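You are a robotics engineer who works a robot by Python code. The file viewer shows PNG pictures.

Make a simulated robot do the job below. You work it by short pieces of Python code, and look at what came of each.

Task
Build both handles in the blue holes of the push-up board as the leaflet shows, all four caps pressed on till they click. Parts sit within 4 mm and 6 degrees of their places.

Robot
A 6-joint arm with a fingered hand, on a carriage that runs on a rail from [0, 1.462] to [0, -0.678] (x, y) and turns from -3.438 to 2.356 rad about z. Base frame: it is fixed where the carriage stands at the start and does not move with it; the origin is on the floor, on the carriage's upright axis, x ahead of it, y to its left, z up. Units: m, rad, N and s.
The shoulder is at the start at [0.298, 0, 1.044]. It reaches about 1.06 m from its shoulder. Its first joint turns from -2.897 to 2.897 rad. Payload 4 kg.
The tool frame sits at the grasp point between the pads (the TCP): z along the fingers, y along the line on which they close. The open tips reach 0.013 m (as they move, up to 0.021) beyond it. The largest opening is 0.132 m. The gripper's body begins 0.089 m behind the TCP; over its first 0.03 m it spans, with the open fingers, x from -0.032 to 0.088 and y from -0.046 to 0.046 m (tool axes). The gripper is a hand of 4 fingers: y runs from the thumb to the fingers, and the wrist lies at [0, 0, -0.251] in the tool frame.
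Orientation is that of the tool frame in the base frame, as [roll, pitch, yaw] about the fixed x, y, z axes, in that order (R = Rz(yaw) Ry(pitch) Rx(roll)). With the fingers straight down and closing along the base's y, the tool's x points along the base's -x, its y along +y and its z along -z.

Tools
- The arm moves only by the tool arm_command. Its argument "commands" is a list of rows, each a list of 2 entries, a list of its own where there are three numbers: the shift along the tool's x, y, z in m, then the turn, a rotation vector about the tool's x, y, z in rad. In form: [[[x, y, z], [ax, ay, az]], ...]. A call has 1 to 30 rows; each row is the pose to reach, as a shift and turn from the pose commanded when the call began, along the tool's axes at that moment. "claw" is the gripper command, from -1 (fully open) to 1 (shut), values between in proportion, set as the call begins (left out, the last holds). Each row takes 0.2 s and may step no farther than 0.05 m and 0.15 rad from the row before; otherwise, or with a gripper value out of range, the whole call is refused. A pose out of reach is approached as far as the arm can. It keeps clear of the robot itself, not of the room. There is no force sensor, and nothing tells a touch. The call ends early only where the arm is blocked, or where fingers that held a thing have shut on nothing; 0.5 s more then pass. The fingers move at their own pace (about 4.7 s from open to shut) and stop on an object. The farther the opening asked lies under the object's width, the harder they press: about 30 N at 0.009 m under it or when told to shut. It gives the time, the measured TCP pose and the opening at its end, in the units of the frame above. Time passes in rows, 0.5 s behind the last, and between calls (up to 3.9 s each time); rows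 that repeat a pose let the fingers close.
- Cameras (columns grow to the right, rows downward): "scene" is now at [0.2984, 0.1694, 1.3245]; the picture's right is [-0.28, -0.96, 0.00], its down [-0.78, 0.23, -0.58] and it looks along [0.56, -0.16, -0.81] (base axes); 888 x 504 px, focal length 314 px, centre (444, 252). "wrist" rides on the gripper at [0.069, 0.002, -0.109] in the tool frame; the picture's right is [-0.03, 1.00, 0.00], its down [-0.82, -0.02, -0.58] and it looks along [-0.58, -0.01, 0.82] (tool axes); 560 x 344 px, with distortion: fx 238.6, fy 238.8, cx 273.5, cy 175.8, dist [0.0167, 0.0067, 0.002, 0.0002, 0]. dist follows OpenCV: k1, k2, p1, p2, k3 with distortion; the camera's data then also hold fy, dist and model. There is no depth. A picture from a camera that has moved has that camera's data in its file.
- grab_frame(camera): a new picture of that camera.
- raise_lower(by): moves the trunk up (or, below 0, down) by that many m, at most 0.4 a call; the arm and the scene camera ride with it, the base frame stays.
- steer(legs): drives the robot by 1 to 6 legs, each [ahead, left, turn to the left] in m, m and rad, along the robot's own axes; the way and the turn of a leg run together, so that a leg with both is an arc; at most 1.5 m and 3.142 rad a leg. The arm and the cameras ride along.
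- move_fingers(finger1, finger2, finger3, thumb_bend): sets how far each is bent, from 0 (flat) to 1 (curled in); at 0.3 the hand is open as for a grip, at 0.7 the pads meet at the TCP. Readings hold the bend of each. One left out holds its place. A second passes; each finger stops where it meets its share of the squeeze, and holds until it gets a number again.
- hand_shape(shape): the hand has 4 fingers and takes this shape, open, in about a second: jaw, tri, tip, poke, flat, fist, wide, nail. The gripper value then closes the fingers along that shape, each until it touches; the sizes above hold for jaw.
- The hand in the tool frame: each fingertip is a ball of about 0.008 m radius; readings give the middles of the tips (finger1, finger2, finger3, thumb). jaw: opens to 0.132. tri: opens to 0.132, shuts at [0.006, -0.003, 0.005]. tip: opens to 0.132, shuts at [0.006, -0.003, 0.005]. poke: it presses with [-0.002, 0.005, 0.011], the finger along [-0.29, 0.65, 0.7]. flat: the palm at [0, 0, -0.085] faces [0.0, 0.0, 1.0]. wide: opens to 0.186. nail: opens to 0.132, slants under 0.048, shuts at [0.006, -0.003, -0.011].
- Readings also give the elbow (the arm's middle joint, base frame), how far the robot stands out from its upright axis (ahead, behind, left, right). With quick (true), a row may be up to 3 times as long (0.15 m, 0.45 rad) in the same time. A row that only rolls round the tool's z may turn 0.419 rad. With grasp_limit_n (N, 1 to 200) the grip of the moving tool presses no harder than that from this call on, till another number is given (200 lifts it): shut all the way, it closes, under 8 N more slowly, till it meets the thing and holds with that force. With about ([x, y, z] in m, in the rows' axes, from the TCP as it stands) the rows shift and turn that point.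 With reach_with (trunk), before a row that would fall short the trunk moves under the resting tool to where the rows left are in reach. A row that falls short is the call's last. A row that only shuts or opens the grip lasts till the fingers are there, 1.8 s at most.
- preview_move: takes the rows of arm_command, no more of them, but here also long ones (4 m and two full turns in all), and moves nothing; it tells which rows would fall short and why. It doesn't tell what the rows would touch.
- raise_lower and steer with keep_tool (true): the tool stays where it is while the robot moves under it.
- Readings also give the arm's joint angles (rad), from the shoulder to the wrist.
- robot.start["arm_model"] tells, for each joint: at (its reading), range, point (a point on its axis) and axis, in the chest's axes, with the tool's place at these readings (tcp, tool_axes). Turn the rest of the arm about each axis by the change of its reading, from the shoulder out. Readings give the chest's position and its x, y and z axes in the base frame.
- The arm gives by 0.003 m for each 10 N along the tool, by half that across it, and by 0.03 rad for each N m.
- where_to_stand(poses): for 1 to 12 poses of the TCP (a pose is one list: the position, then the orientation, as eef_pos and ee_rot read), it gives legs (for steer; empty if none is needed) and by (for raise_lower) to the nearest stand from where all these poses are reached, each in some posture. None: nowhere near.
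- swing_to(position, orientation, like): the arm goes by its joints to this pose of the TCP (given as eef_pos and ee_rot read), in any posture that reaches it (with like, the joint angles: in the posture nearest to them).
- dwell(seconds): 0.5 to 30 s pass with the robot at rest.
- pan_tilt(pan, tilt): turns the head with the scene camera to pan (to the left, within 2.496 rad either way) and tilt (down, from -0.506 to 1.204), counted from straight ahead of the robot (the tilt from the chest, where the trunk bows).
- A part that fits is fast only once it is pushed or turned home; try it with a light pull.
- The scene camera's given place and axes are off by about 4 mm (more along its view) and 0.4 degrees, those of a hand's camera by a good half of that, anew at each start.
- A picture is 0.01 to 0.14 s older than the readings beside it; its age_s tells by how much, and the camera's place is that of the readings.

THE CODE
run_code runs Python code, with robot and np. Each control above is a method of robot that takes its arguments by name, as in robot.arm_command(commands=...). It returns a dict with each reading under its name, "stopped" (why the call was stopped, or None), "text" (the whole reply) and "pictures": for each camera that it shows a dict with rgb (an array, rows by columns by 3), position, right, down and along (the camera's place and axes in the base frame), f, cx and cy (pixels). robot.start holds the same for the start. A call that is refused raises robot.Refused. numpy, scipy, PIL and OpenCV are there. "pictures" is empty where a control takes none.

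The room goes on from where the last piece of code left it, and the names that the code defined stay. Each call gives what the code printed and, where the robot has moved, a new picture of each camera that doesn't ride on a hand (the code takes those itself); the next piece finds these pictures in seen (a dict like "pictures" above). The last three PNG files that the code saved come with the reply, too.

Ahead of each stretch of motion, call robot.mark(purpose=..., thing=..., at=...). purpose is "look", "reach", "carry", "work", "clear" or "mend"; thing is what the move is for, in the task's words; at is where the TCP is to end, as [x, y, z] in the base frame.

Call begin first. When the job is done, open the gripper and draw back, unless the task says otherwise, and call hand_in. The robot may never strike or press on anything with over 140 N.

Request:
begin()

```text
The code runs in /workdir/runs/start0.
clock: 0.0
eef_pos: [0.4213, -0.3391, 1.1267]
ee_rot: [-3.141, -0.001, -3.141]
opening: 0.132
shape: jaw
bend: [0.3, 0.3, 0.3, 0.3]
fingertips: [[0.0179, 0.0742, 0.0053], [-0.0181, 0.0745, 0.0051], [-0.0187, -0.0737, 0.0052], [0.0175, -0.0739, 0.0049]]
joint angles: [1.222, -0.11, 0.0, 2.032, 0.0, 1.22, -2.793]
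elbow: [0.2961, 0.003, 1.4697]
trunk travel left (down, up): [-0.359, 0.269]
robot x, y, heading: [-0.0023, -0.0001, 0.001]
stands out: [0.473, 0.3, 1.692, 0.908]
chest position: [0.2989, -0.0005, 1.0438]
chest axes: [[1.0, 0.0, 0.0], [0.0, 1.0, 0.0], [0.0, 0.0, 1.0]]
head pan, tilt: [-0.284, 0.951]
at 0 s; pictures: scene
```

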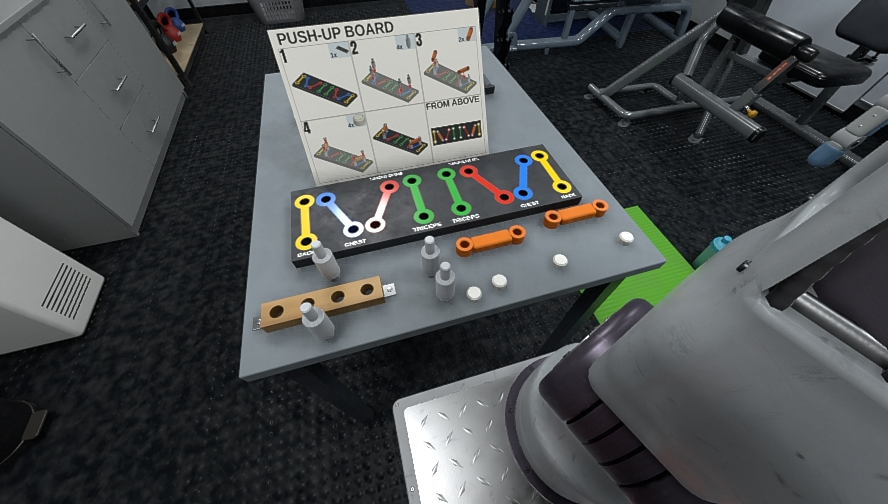

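```python
from PIL import Image
import cv2
print(robot.start.keys())
for k,v in robot.start.items():
    if k not in('pictures','text'): print(k,v)
p=robot.start['pictures']['scene']
print({k:v for k,v in p.items() if k!='rgb'})
def crop(p,box,s,name):
    im=Image.fromarray(p['rgb'] if isinstance(p,dict) else p).crop(box)
    im=im.resize((int(im.width*s),int(im.height*s)),Image.BICUBIC); im.save(name)
crop(p,(260,0,500,190),5,'a.png')
crop(p,(230,130,670,380),3.2,'b.png')
w=robot.grab_frame(camera='wrist')
print(w.keys())
pw=w['pictures']['wrist']
print({k:v for k,v in pw.items() if k!='rgb'})
crop(pw,(0,0,560,344),2,'c.png')
```

```text
dict_keys(['stopped', 'text', 'clock', 'eef_pos', 'ee_rot', 'opening', 'shape', 'bend', 'fingertips', 'joint angles', 'elbow', 'trunk travel left (down, up)', 'robot x, y, heading', 'stands out', 'chest position', 'chest axes', 'head pan, tilt', 'pictures', 'arm_model'])
stopped None
clock 0.0
eef_pos [0.4213, -0.3391, 1.1267]
ee_rot [-3.141, -0.001, -3.141]
opening 0.132
shape jaw
bend [0.3, 0.3, 0.3, 0.3]
fingertips [[0.0179, 0.0742, 0.0053], [-0.0181, 0.0745, 0.0051], [-0.0187, -0.0737, 0.0052], [0.0175, -0.0739, 0.0049]]
joint angles [1.222, -0.11, 0.0, 2.032, 0.0, 1.22, -2.793]
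elbow [0.2961, 0.003, 1.4697]
trunk travel left (down, up) [-0.359, 0.269]
robot x, y, heading [-0.0023, -0.0001, 0.001]
stands out [0.473, 0.3, 1.692, 0.908]
chest position [0.2989, -0.0005, 1.0438]
chest axes [[1.0, 0.0, 0.0], [0.0, 1.0, 0.0], [0.0, 0.0, 1.0]]
head pan, tilt [-0.284, 0.951]
arm_model {'at': [1.22156, -0.10996, 0.0, 2.03174, -0.00017, 1.21964, -2.79235], 'range': [[-2.86234, 2.86234], [-1.46608, 2.05949], [0.0, 0.0], [0.03491, 2.56563], [-2.86234, 2.86234], [-2.00713, 2.00713], [-3.00197, 3.00197]], 'point': [[0.0, 0.0, -0.1625], [0.0, 0.0, 0.0], [-0.0048, 0.0131, 0.1264], [-0.0023, 0.0063, 0.4258], [0.0411, -0.1128, 0.4221], [0.1232, -0.3384, 0.3342], [0.1232, -0.3384, 0.2642]], 'axis': [[0.0, 0.0, -1.0], [0.9396, 0.3421, 0.0], [0.0, 0.0, 0.0], [0.9396, 0.3421, 0.0], [0.3213, -0.8824, -0.3438], [0.9396, 0.3422, -0.0001], [0.0, -0.0001, -1.0]], 'slides': [False, False, False, False, False, False, False], 'tcp': [0.1232, -0.3384, 0.0828], 'tool_axes': [[-1.0, 0.0, 0.0], [0.0, 1.0, -0.0001], [0.0, -0.0001, -1.0]]}
{'position': array([0.2984, 0.1694, 1.3245]), 'right': array([-0.2809, -0.9597,  0.    ]), 'down': array([-0.781 ,  0.2286, -0.5812]), 'along': array([ 0.5578, -0.1633, -0.8138]), 'f': 314.2, 'cx': 444.0, 'cy': 252.0, 'age_s': 0.044}
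dict_keys(['stopped', 'text', 'taken', 'pictures'])
{'position': array([ 0.3528, -0.3365,  1.2366]), 'right': array([ 2.610e-02,  9.997e-01, -7.000e-04]), 'down': array([ 0.8164, -0.0209,  0.5771]), 'along': array([ 0.5769, -0.0157, -0.8167]), 'f': 238.6, 'cx': 273.5, 'cy': 175.8, 'fy': 238.8, 'dist': array([0.0167, 0.0067, 0.002 , 0.0002, 0.    ]), 'model': 'radial', 'age_s': 0.037}
at 0 s; pictures: a.png, b.png, c.png
```

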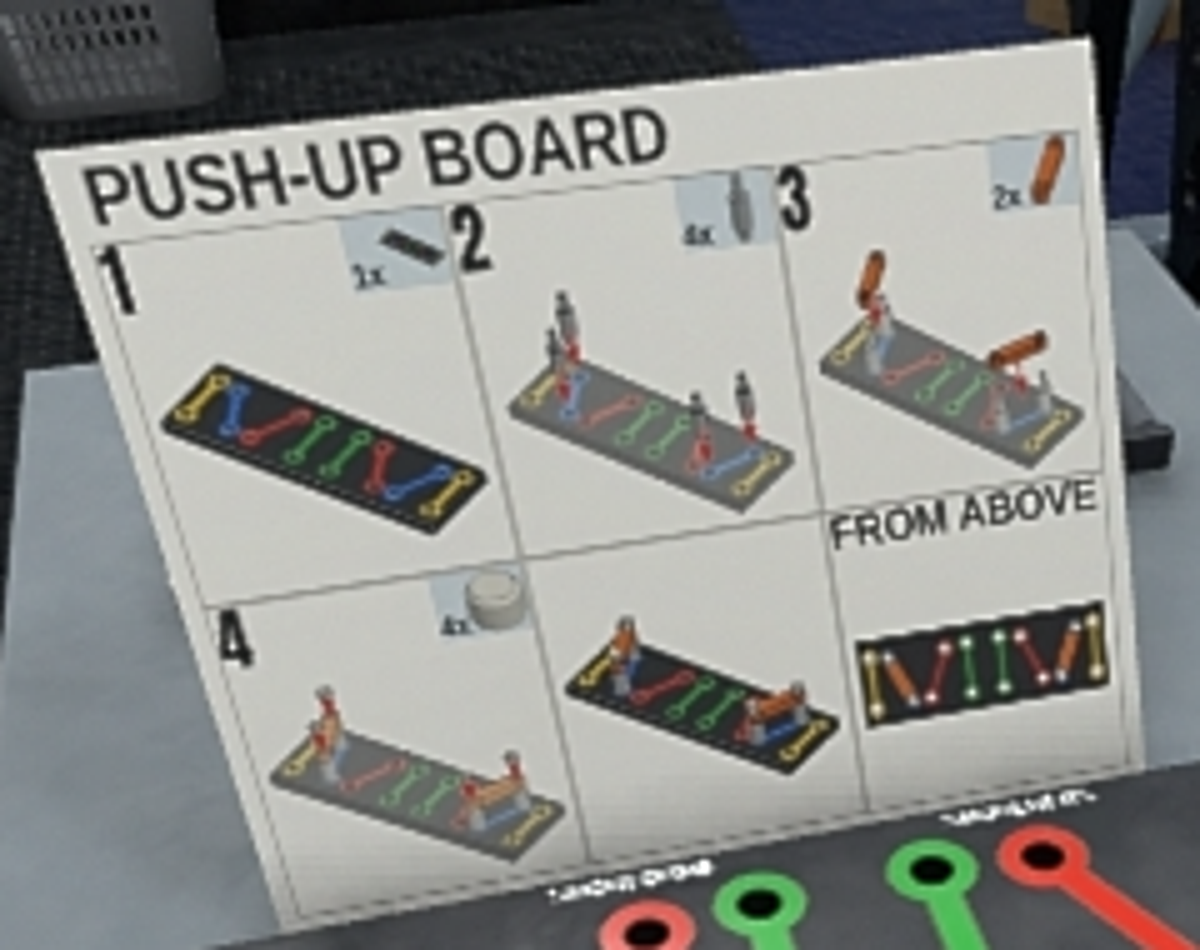

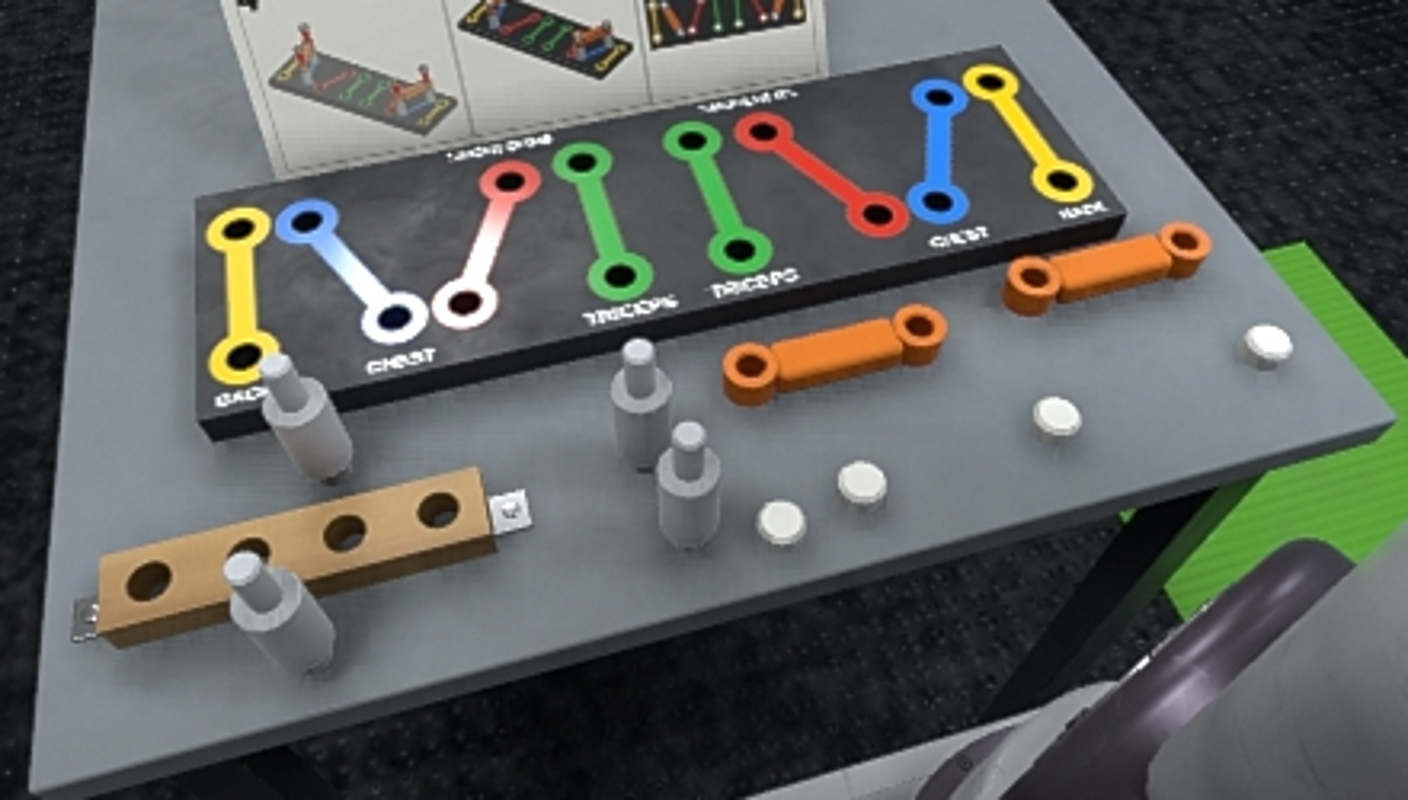

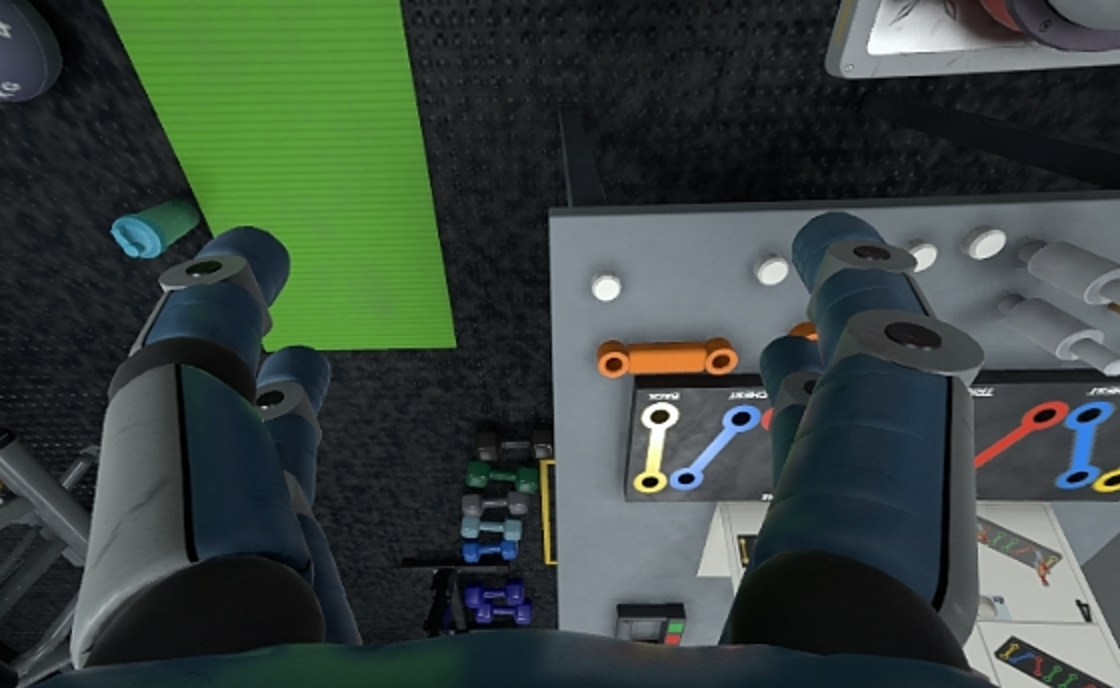

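```python
from scipy.spatial.transform import Rotation as Rot
from scipy.optimize import least_squares
def grab(cam,n=1):
    ps=[robot.grab_frame(camera=cam)['pictures'][cam] for i in range(n)]
    p=dict(ps[-1]); p['f32']=np.mean([q['rgb'].astype(float) for q in ps],0); p['rgb']=p['f32'].round().astype(np.uint8)
    if n>1: p['sd']=np.std([q['rgb'].astype(float) for q in ps],0).mean()
    return p
def camR(p):
    M=np.array([p['right'],p['down'],p['along']]).T
    u,s,vt=np.linalg.svd(M); return u@vt
def K(p): return np.array([[p['f'],0,p['cx']],[0,p.get('fy',p['f']),p['cy']],[0,0,1.]])
def D(p): return np.array(p.get('dist',np.zeros(5)),float)
def ray(p,uv):
    x=cv2.undistortPoints(np.array([[uv]],float),K(p),D(p))[0,0]
    d=camR(p)@np.array([x[0],x[1],1.]); return d/np.linalg.norm(d)
def proj(p,X):
    X=np.atleast_2d(np.array(X,float)); c=(X-p['position'])@camR(p)
    return cv2.projectPoints(c,np.zeros(3),np.zeros(3),K(p),D(p))[0][:,0]
def onz(p,uv,z):
    d=ray(p,uv); return p['position']+d*(z-p['position'][2])/d[2]
def tri(obs):
    A=np.zeros((3,3));b=np.zeros(3)
    for p,uv in obs:
        d=ray(p,uv);M=np.eye(3)-np.outer(d,d);A+=M;b+=M@p['position']
    X=np.linalg.solve(A,b)
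    return X,[np.round(proj(p,X)[0]-uv,1) for p,uv in obs]
np.set_printoptions(precision=4,suppress=True,linewidth=150)
S0=grab('scene',8);W0=grab('wrist',8)
print(S0['sd'],W0['sd'])
def sb(x,y): return (230+x/3.2,130+y/3.2)
for n,a,b in [('cap4',sb(1268,342),(303.5,144)),('cap3',sb(1058,414),(386.5,135.5)),('cap1',sb(782,521),(494,121.5)),('yelRn',sb(1062,180),(330,208)),('yelRf',sb(990,82),(325,241)),('bluRn',sb(937,202),(370.5,209)),('bluRf',sb(939,97),(343,239.5)),('bluLn',sb(394,318),(544,206.5)),('bluLf',sb(307,221),(538.5,238.5)),('corner',sb(1394,415),(275,106)),('g2r',sb(1184,241),(306.5,181)),('g2l',sb(1032,276),(361,179.5))]:
    print(n,*tri([(S0,a),(W0,b)]))
crop(S0,(280,225,470,350),7,'a.png')
crop(S0,(440,185,650,310),6.5,'b.png')
crop(S0,(345,20,485,110),9,'c.png')
```

```text
0.7594705921410654 2.540873700464834
cap4 [ 0.5664 -0.2857  0.8347] [array([0.2, 0.7]), array([0. , 0.7])]
cap3 [ 0.5535 -0.1342  0.835 ] [array([0.4, 1.1]), array([-0. ,  1.2])]
cap1 [0.5324 0.0448 0.8343] [array([0.4, 1.3]), array([-0.1,  1.3])]
yelRn [ 0.7189 -0.2219  0.8488] [array([0.1, 0.9]), array([0. , 0.9])]
yelRf [ 0.8289 -0.2223  0.8485] [array([0. , 0.8]), array([0. , 0.8])]
bluRn [ 0.7248 -0.1321  0.8476] [array([0.1, 0.8]), array([0. , 0.8])]
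bluRf [ 0.824  -0.1789  0.8484] [array([0. , 0.8]), array([0. , 0.7])]
bluLn [0.7247 0.2298 0.847 ] [array([0.3, 1.4]), array([0.2, 1.4])]
bluLf [0.824  0.2748 0.8486] [array([0.2, 0.9]), array([0.2, 0.9])]
corner [ 0.5007 -0.3376  0.8203] [array([1.2, 2.2]), array([0.2, 2.7])]
g2r [ 0.6498 -0.2763  0.8417] [array([0.3, 1.2]), array([0. , 1.3])]
g2l [ 0.6489 -0.1651  0.8423] [array([0.3, 1.5]), array([0. , 1.6])]
at 0 s; pictures: a.png, b.png, c.png
```

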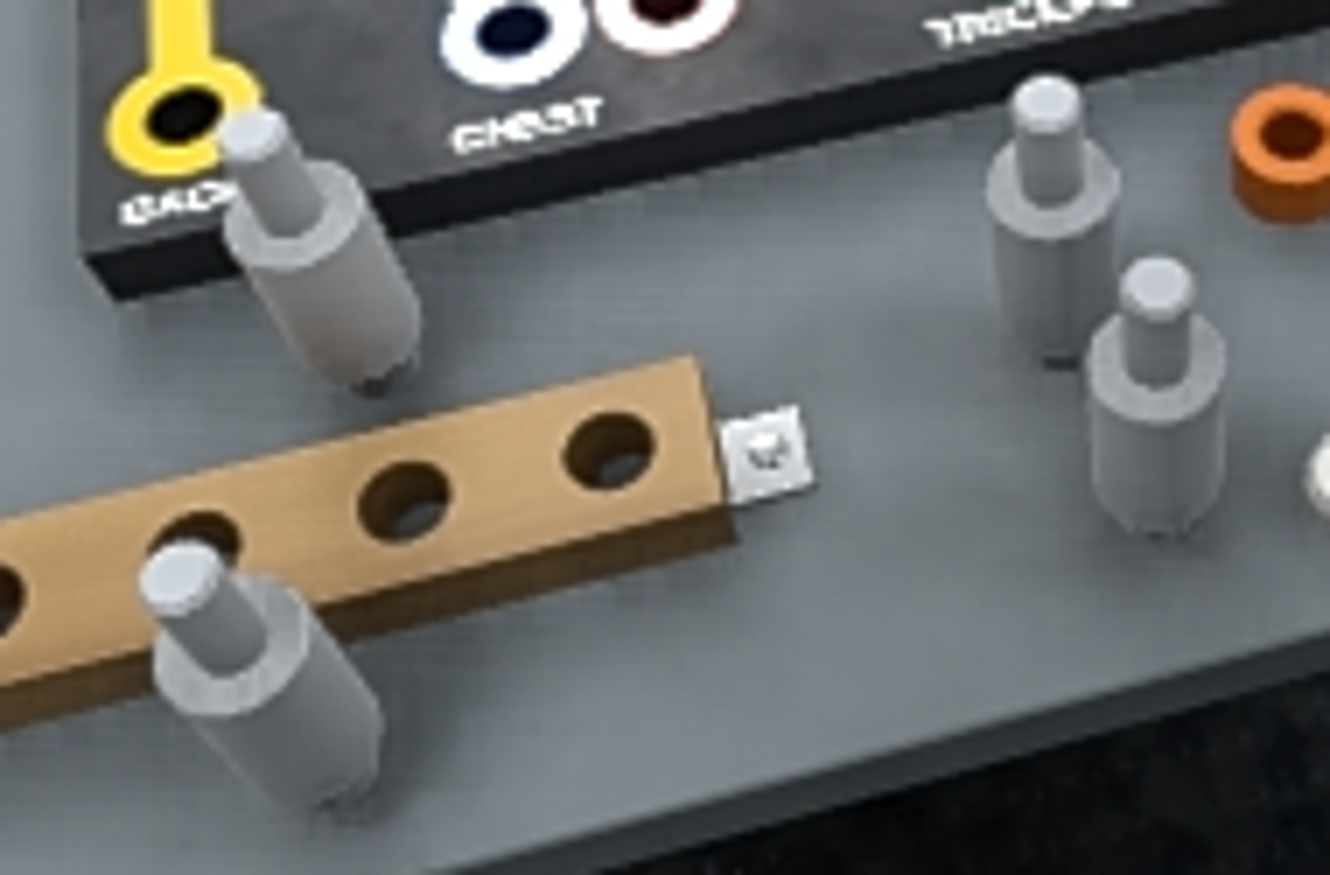

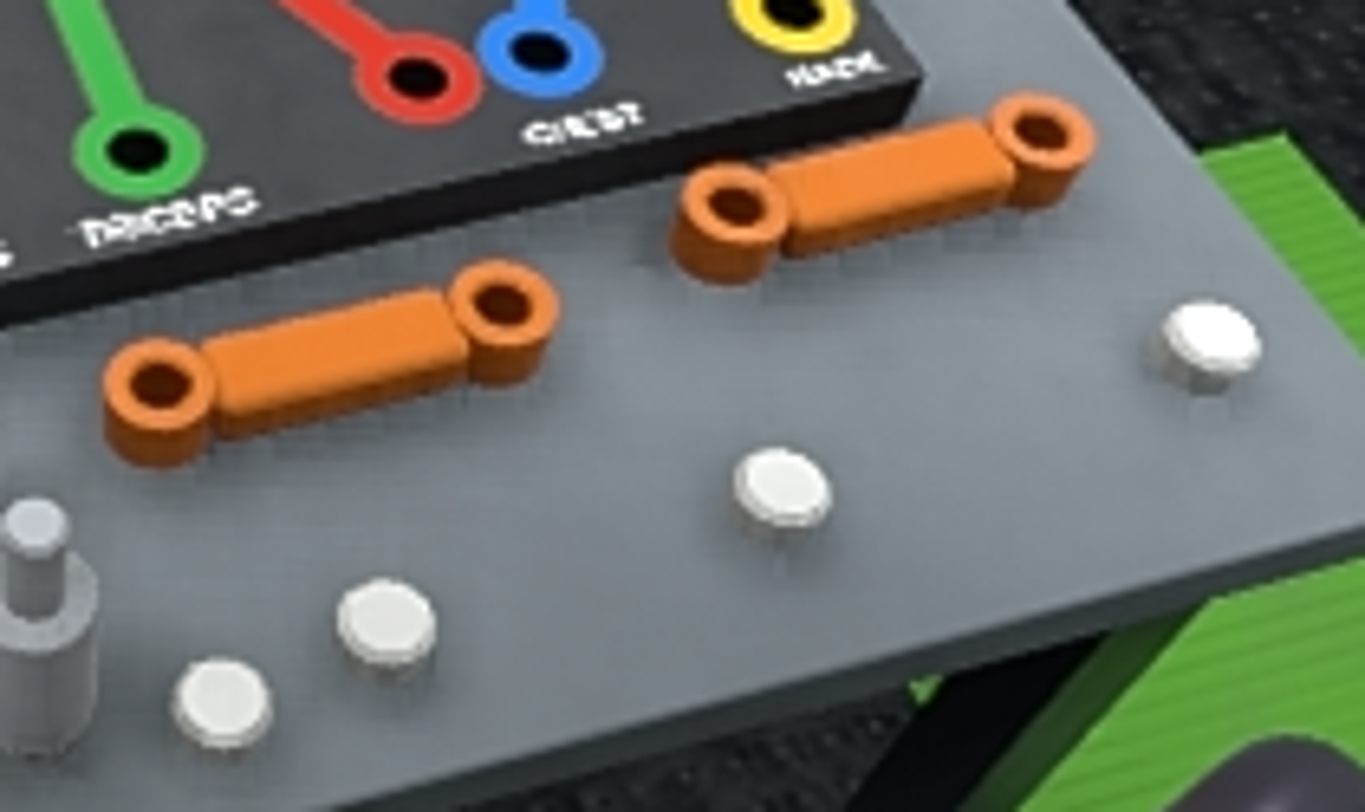

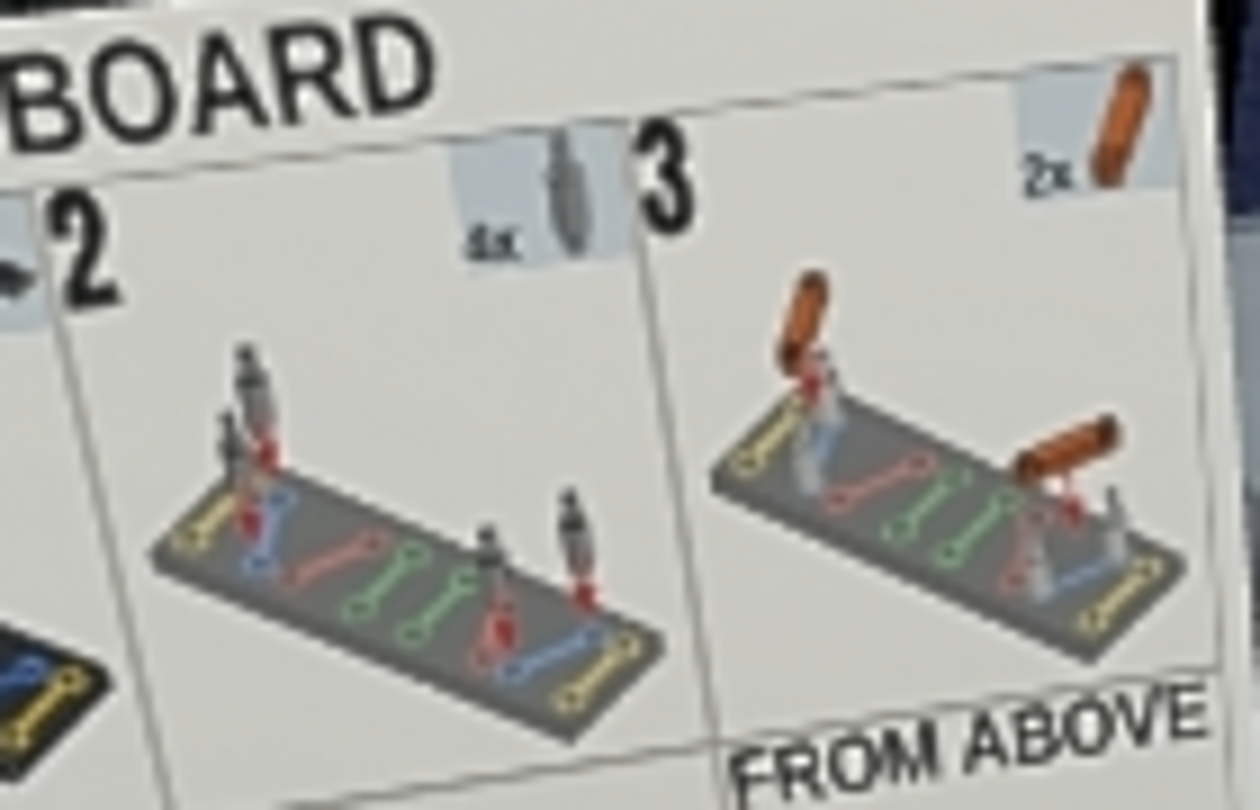

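```python
crop(W0,(440,95,560,200),9,'a.png')
crop(W0,(270,110,410,260),7,'b.png')
crop(S0,(300,100,495,185),7,'c.png')
for n,uv in [('A',(280+254/7,225+134/7)),('B',(280+181/7,225+576/7)),('C',(280+1047/7,225+101/7)),('D',(280+1158/7,225+285/7))]:
    print(n,onz(S0,uv,0.93))
for uv in [(267,30),(478,8),(316,186),(489,153)]: print(onz(S0,uv,0.82),onz(S0,uv,1.1))
```

```text
A [0.6397 0.2785 0.93  ]
B [0.5326 0.2981 0.93  ]
C [0.5988 0.1053 0.93  ]
D [0.544  0.0953 0.93  ]
[1.8851 0.4395 0.82  ] [1.0045 0.2896 1.1   ]
[ 1.8768 -0.4496  0.82  ] [ 1.0008 -0.106   1.1   ]
[0.9084 0.3005 0.82  ] [0.5698 0.2277 1.1   ]
[ 0.9093 -0.1288  0.82  ] [0.5702 0.0367 1.1   ]
at 0 s; pictures: a.png, b.png, c.png
```

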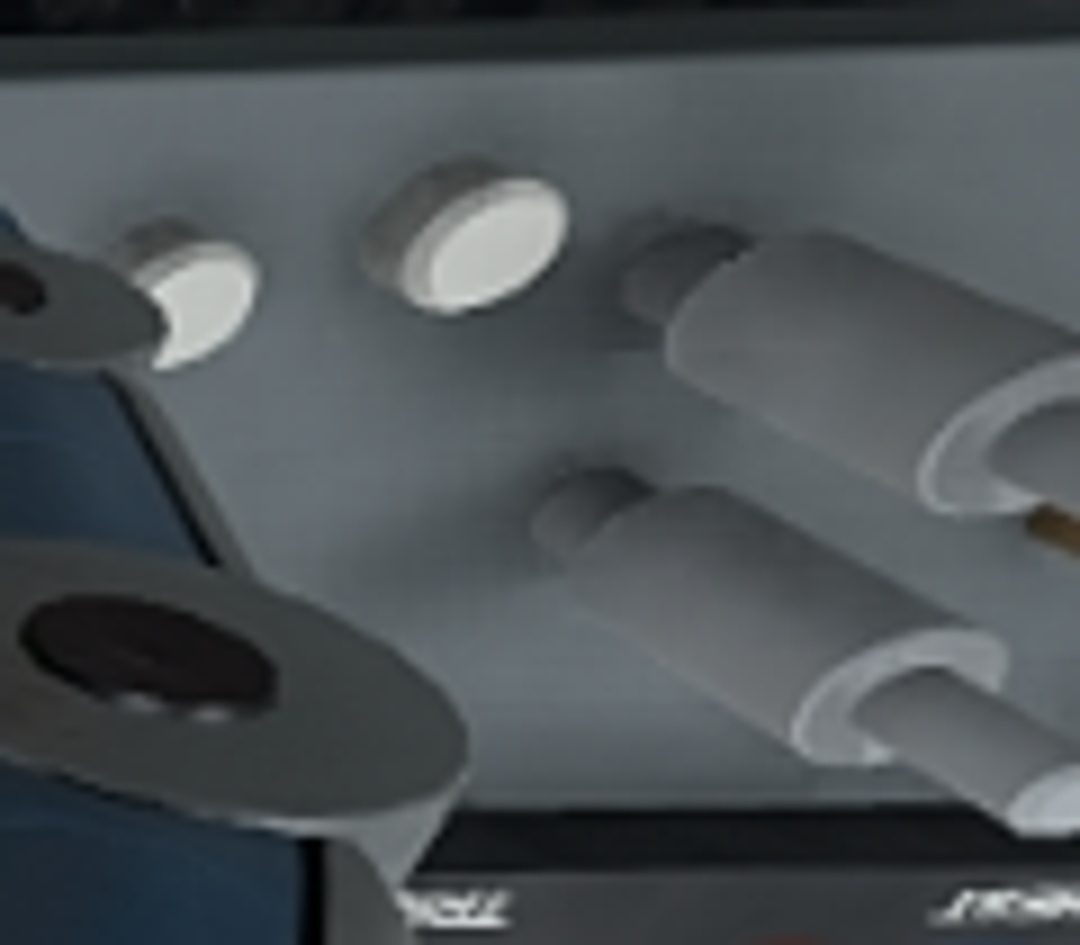

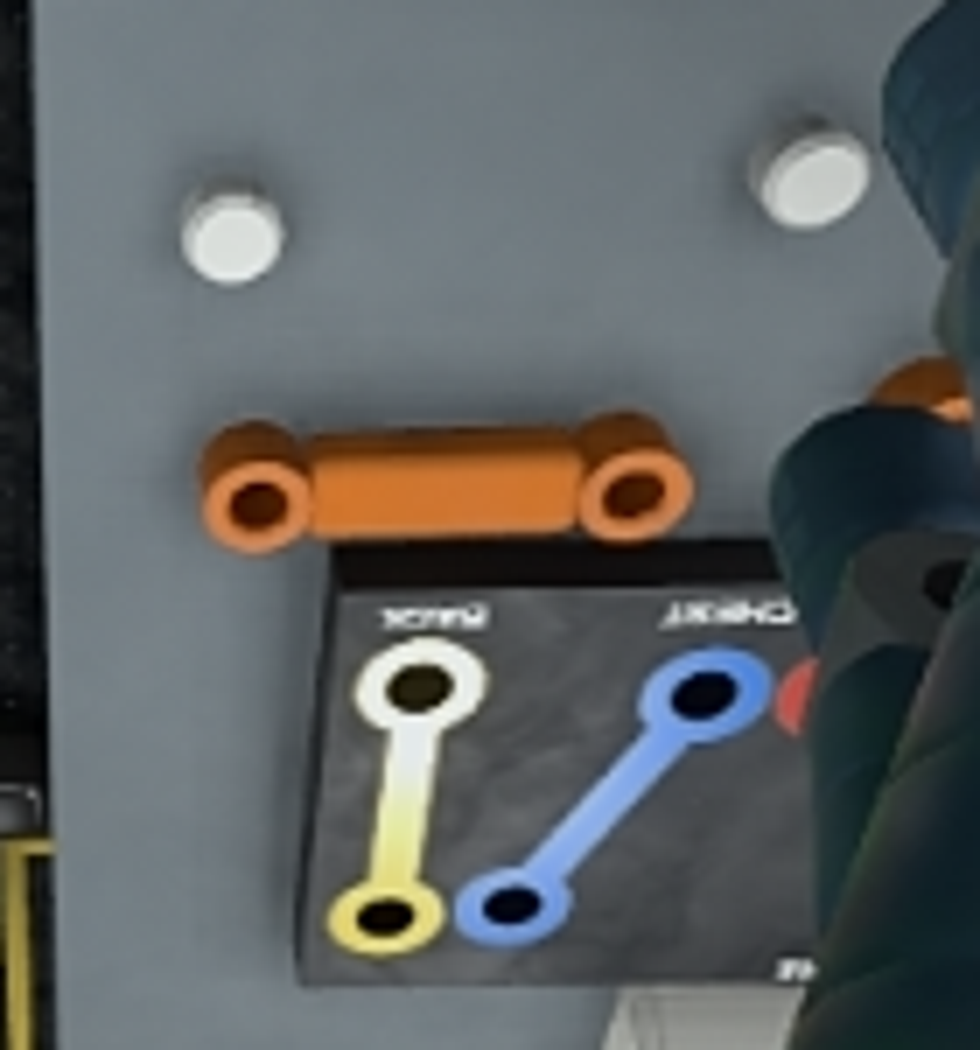

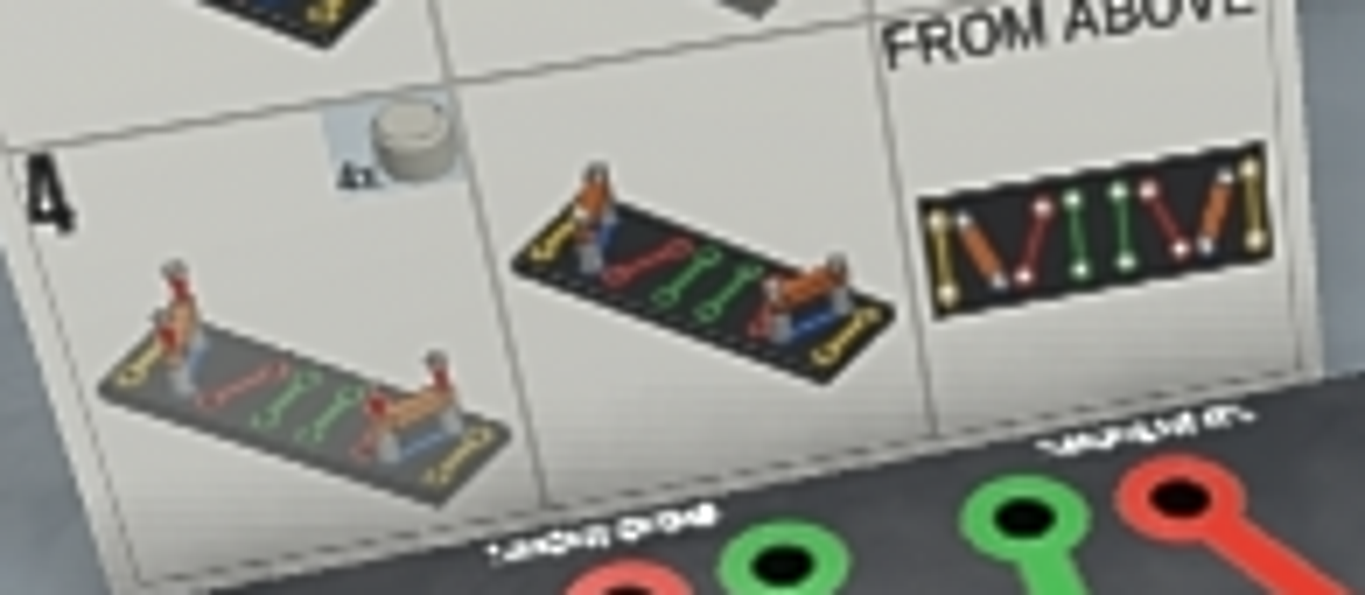

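```python
print('C shoulder',*tri([(S0,(430.4,251.4)),(W0,(540,172.4))]))
print('C top',*tri([(S0,(280+1047/7,225+101/7)),(W0,(440+1072/9,95+798/9))]))
def basis(a):
    a=np.array(a,float);a/=np.linalg.norm(a);u=np.cross([0,1,0],a);u/=np.linalg.norm(u);return u,np.cross(a,u),a
def circ(c,r,a=(0,0,1),n=72):
    u,v,a=basis(a);t=np.linspace(0,2*np.pi,n,endpoint=False)
    return np.array(c)+r*(np.outer(np.cos(t),u)+np.outer(np.sin(t),v))
def overlay(p,curves,box,s,name,pts=None,gain=1):
    im=Image.fromarray(np.clip(p['rgb']*float(gain),0,255).astype(np.uint8)).crop(box); im=np.array(im.resize((int(im.width*s),int(im.height*s)),Image.BICUBIC))
    for c in curves:
        uv=(proj(p,c)-box[:2])*s
        for q in uv:
            if abs(q).max()<1e4: cv2.circle(im,(int(q[0]),int(q[1])),1,(255,0,0),-1)
    if pts is not None:
        for q in (np.array(pts)-box[:2])*s: cv2.circle(im,(int(q[0]),int(q[1])),1,(0,255,0),-1)
    if name: Image.fromarray(im).save(name)
    return im
def postc(x,y,z0=0.818):
    return [circ((x,y,z0+h),r) for h,r in [(0,.009),(.022,.016),(.077,.016),(.112,.0075)]]
cs=[]
for x,y in [(0.6397,0.2785),(0.5326,0.2981),(0.5988,0.1053),(0.544,0.0953)]: cs+=postc(x,y)
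overlay(S0,cs,(280,225,470,350),7,'a.png');overlay(W0,cs,(440,95,560,200),9,'b.png')
o=[np.pi,0,np.pi]
poses=[[0.532,0.045,0.83]+o,[0.544,0.095,0.88]+o,[0.533,0.298,0.88]+o,[0.566,-0.286,0.83]+o,[0.824,0.275,1.0]+o,[0.824,-0.179,1.0]+o,[0.55,-0.005,0.83]+o]
print(robot.where_to_stand(poses=poses)['text'])
```

```text
C shoulder [0.5983 0.1051 0.8958] [array([0.2, 0.7]), array([0. , 0.7])]
C top [0.5986 0.1051 0.9274] [array([0.2, 1. ]), array([0.1, 1.1])]
legs: [[0.0, -0.0748, 0.0]]
by: 0.1
at 0 s; pictures: scene, a.png, b.png
```

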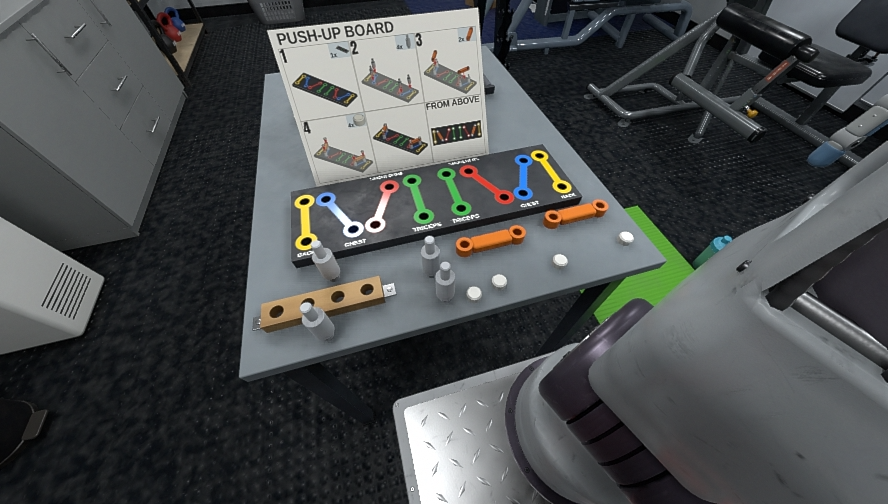

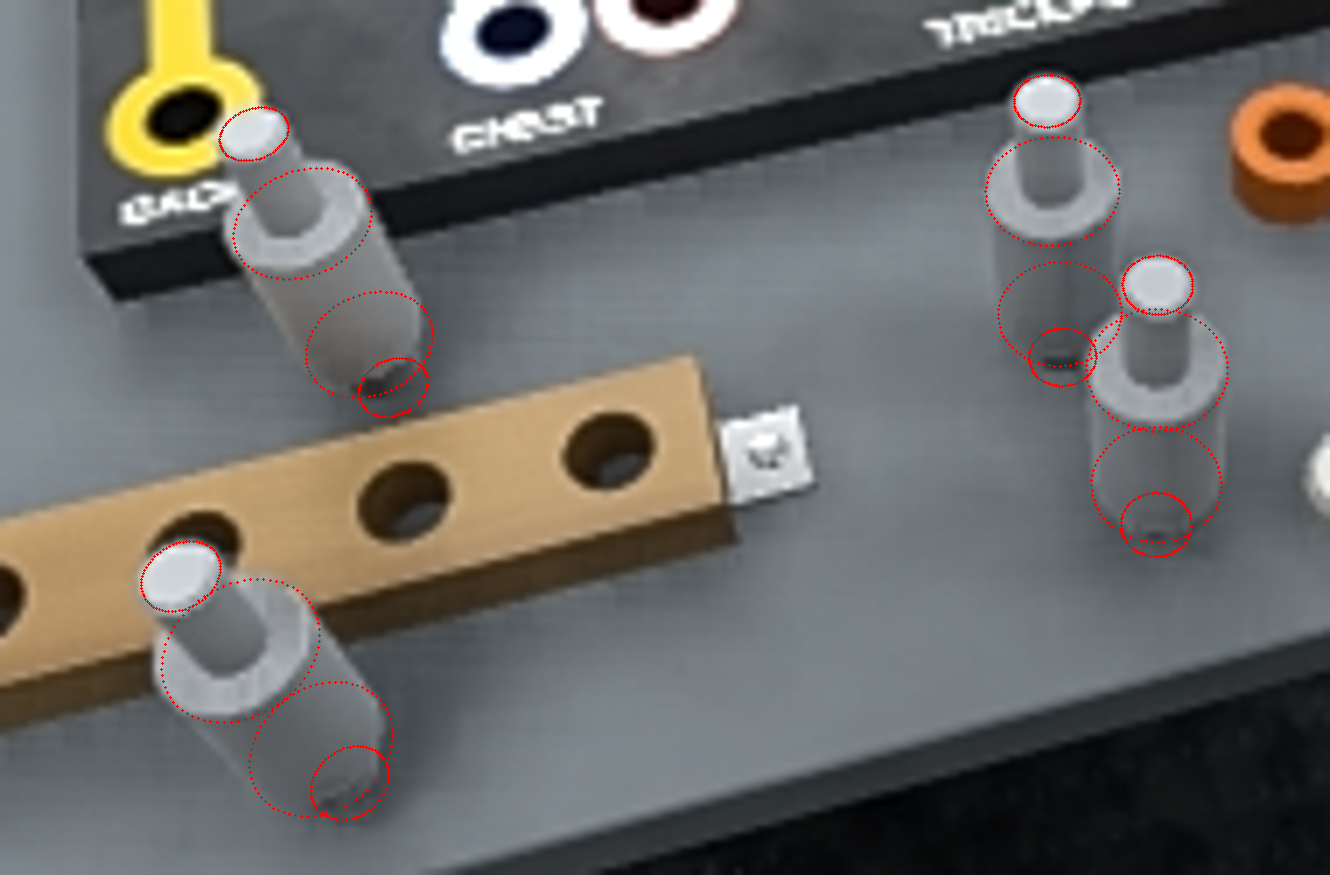

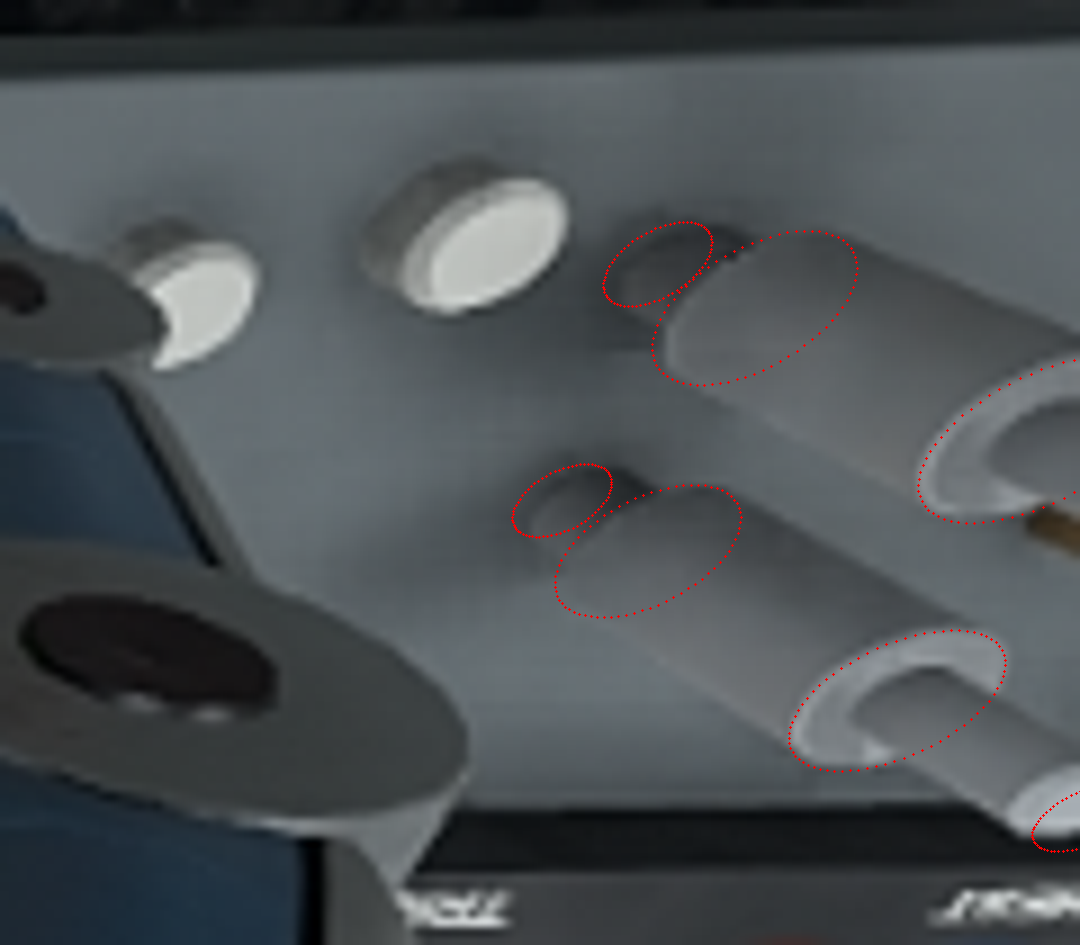

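```python
R0=np.diag([-1.,1,-1])
def Rz(a): return Rot.from_rotvec([0,0,a]).as_matrix()
def Rt(psi): return Rz(np.radians(psi))@R0
cmdP=np.array(robot.start['eef_pos']);cmdR=Rot.from_euler('xyz',robot.start['ee_rot']).as_matrix()
def row(P,R): return [list(cmdR.T@(np.array(P)-cmdP)),list(Rot.from_matrix(cmdR.T@R).as_rotvec())]
for P in [(0.532,0.045,0.83),(0.555,-0.005,0.83),(0.544,0.095,0.88),(0.599,0.105,0.88),(0.533,0.298,0.88),(0.64,0.278,0.88),(0.824,0.275,0.88),(0.62,0.0,0.83)]:
    r=robot.preview_move(commands=[row((0.62,-0.1,1.1),R0),row((P[0],P[1],1.1),R0),row(P,R0)])
    print(P,r['text'])
for P in [(0.532,0.0,0.83),(0.50,0.0,0.83),(0.57,0,0.83)]:
    print(P,robot.where_to_stand(poses=[[P[0],y,P[2]]+o for y in(-0.3,-0.2,-0.1,-0.05,0,0.05,0.1,0.2,0.3)])['text'])
```

```text
(0.532, 0.045, 0.83) would fall short: row 3 (row 3: joint 3 at its end (1 is at the shoulder); short by 0.156 m and 0.0 rad; the last pose is in reach with the trunk moved by 0.15 m; with reach_with the robot looks for a place from which the rows are in reach)
fingertips at the last pose, as now bent (base frame): [[0.514, 0.12, 0.826], [0.55, 0.12, 0.826], [0.55, -0.028, 0.826], [0.514, -0.028, 0.825]]
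(0.555, -0.005, 0.83) would fall short: row 3 (row 3: joint 3 at its end (1 is at the shoulder); short by 0.129 m and 0.0 rad; the last pose is in reach with the trunk moved by 0.15 m; with reach_with the robot looks for a place from which the rows are in reach)
fingertips at the last pose, as now bent (base frame): [[0.537, 0.07, 0.826], [0.573, 0.07, 0.826], [0.573, -0.078, 0.826], [0.537, -0.078, 0.826]]
(0.544, 0.095, 0.88) would fall short: row 3 (row 3: joint 3 at its end (1 is at the shoulder); short by 0.07 m and 0.0 rad; the last pose is in reach with the trunk moved by -0.1 m; with reach_with the robot looks for a place from which the rows are in reach)
fingertips at the last pose, as now bent (base frame): [[0.526, 0.17, 0.876], [0.562, 0.17, 0.876], [0.562, 0.022, 0.876], [0.526, 0.022, 0.876]]
(0.599, 0.105, 0.88) every row is in reach
fingertips at the last pose, as now bent (base frame): [[0.581, 0.18, 0.876], [0.617, 0.18, 0.876], [0.617, 0.032, 0.876], [0.581, 0.032, 0.876]]
(0.533, 0.298, 0.88) every row is in reach
fingertips at the last pose, as now bent (base frame): [[0.516, 0.373, 0.876], [0.552, 0.373, 0.876], [0.551, 0.225, 0.876], [0.515, 0.225, 0.876]]
(0.64, 0.278, 0.88) every row is in reach
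fingertips at the last pose, as now bent (base frame): [[0.623, 0.353, 0.876], [0.659, 0.353, 0.876], [0.658, 0.205, 0.876], [0.622, 0.205, 0.876]]
(0.824, 0.275, 0.88) every row is in reach
fingertips at the last pose, as now bent (base frame): [[0.807, 0.35, 0.876], [0.843, 0.35, 0.876], [0.842, 0.202, 0.876], [0.806, 0.202, 0.876]]
(0.62, 0.0, 0.83) every row is in reach
fingertips at the last pose, as now bent (base frame): [[0.602, 0.075, 0.826], [0.638, 0.075, 0.826], [0.638, -0.073, 0.826], [0.602, -0.073, 0.826]]
(0.532, 0.0, 0.83) legs: []
by: -0.2
(0.5, 0.0, 0.83) legs: []
by: 0.2
(0.57, 0, 0.83) legs: []
by: 0.1
at 0 s; pictures: scene
```

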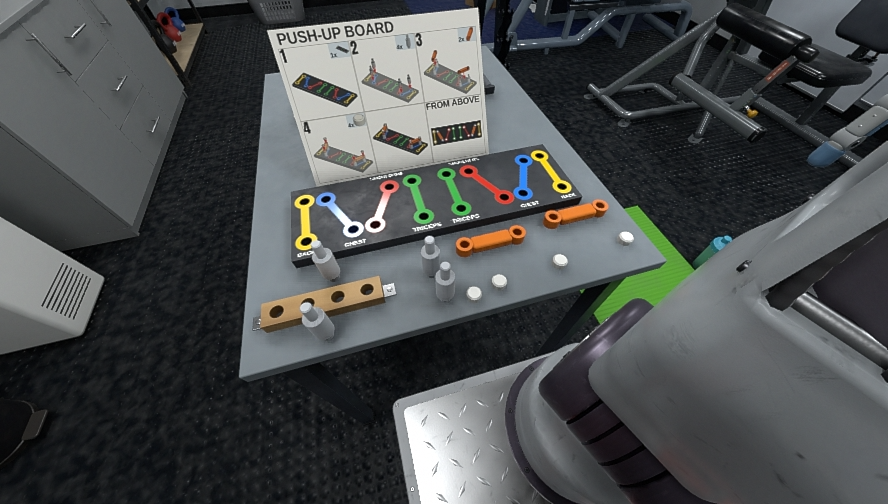

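```python
robot.mark(purpose='reach',thing='post',at=[0.599,0.105,0.885])
r=robot.raise_lower(by=-0.2,keep_tool=True);print(r['text'])
S1=grab('scene',8);W1=grab('wrist',8)
for p in (S1,W1): print({k:v for k,v in p.items() if k not in('rgb','f32')})
```

```text
clock: 3.5
eef_pos: [0.4221, -0.338, 1.1273]
ee_rot: [-3.141, -0.001, -3.141]
opening: 0.132
shape: jaw
bend: [0.3, 0.3, 0.3, 0.3]
fingertips: [[0.0179, 0.0742, 0.0053], [-0.0181, 0.0745, 0.0051], [-0.0187, -0.0737, 0.0052], [0.0175, -0.0739, 0.0049]]
joint angles: [1.272, -0.113, 0.0, 1.503, 0.0, 1.752, -2.843]
elbow: [0.3164, 0.0096, 1.2736]
trunk travel left (down, up): [-0.159, 0.469]
robot x, y, heading: [-0.0023, -0.0001, 0.001]
stands out: [0.47, 0.3, 1.692, 0.908]
chest position: [0.3181, -0.0003, 0.8452]
chest axes: [[1.0, 0.0, 0.0], [0.0, 1.0, 0.0], [0.0, 0.0, 1.0]]
head pan, tilt: [-0.284, 0.951]
{'position': array([0.3177, 0.1694, 1.126 ]), 'right': array([-0.2809, -0.9597,  0.    ]), 'down': array([-0.781 ,  0.2286, -0.5811]), 'along': array([ 0.5577, -0.1633, -0.8138]), 'f': 314.2, 'cx': 444.0, 'cy': 252.0, 'age_s': 0.041, 'sd': np.float64(0.7595942672147137)}
{'position': array([ 0.3523, -0.3371,  1.2377]), 'right': array([ 0.0253,  0.9997, -0.0012]), 'down': array([ 0.8155, -0.02  ,  0.5784]), 'along': array([ 0.5782, -0.0156, -0.8158]), 'f': 238.6, 'cx': 273.5, 'cy': 175.8, 'fy': 238.8, 'dist': array([0.0167, 0.0067, 0.002 , 0.0002, 0.    ]), 'model': 'radial', 'age_s': 0.033, 'sd': np.float64(2.457178731736873)}
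at 3 s; pictures: scene
```

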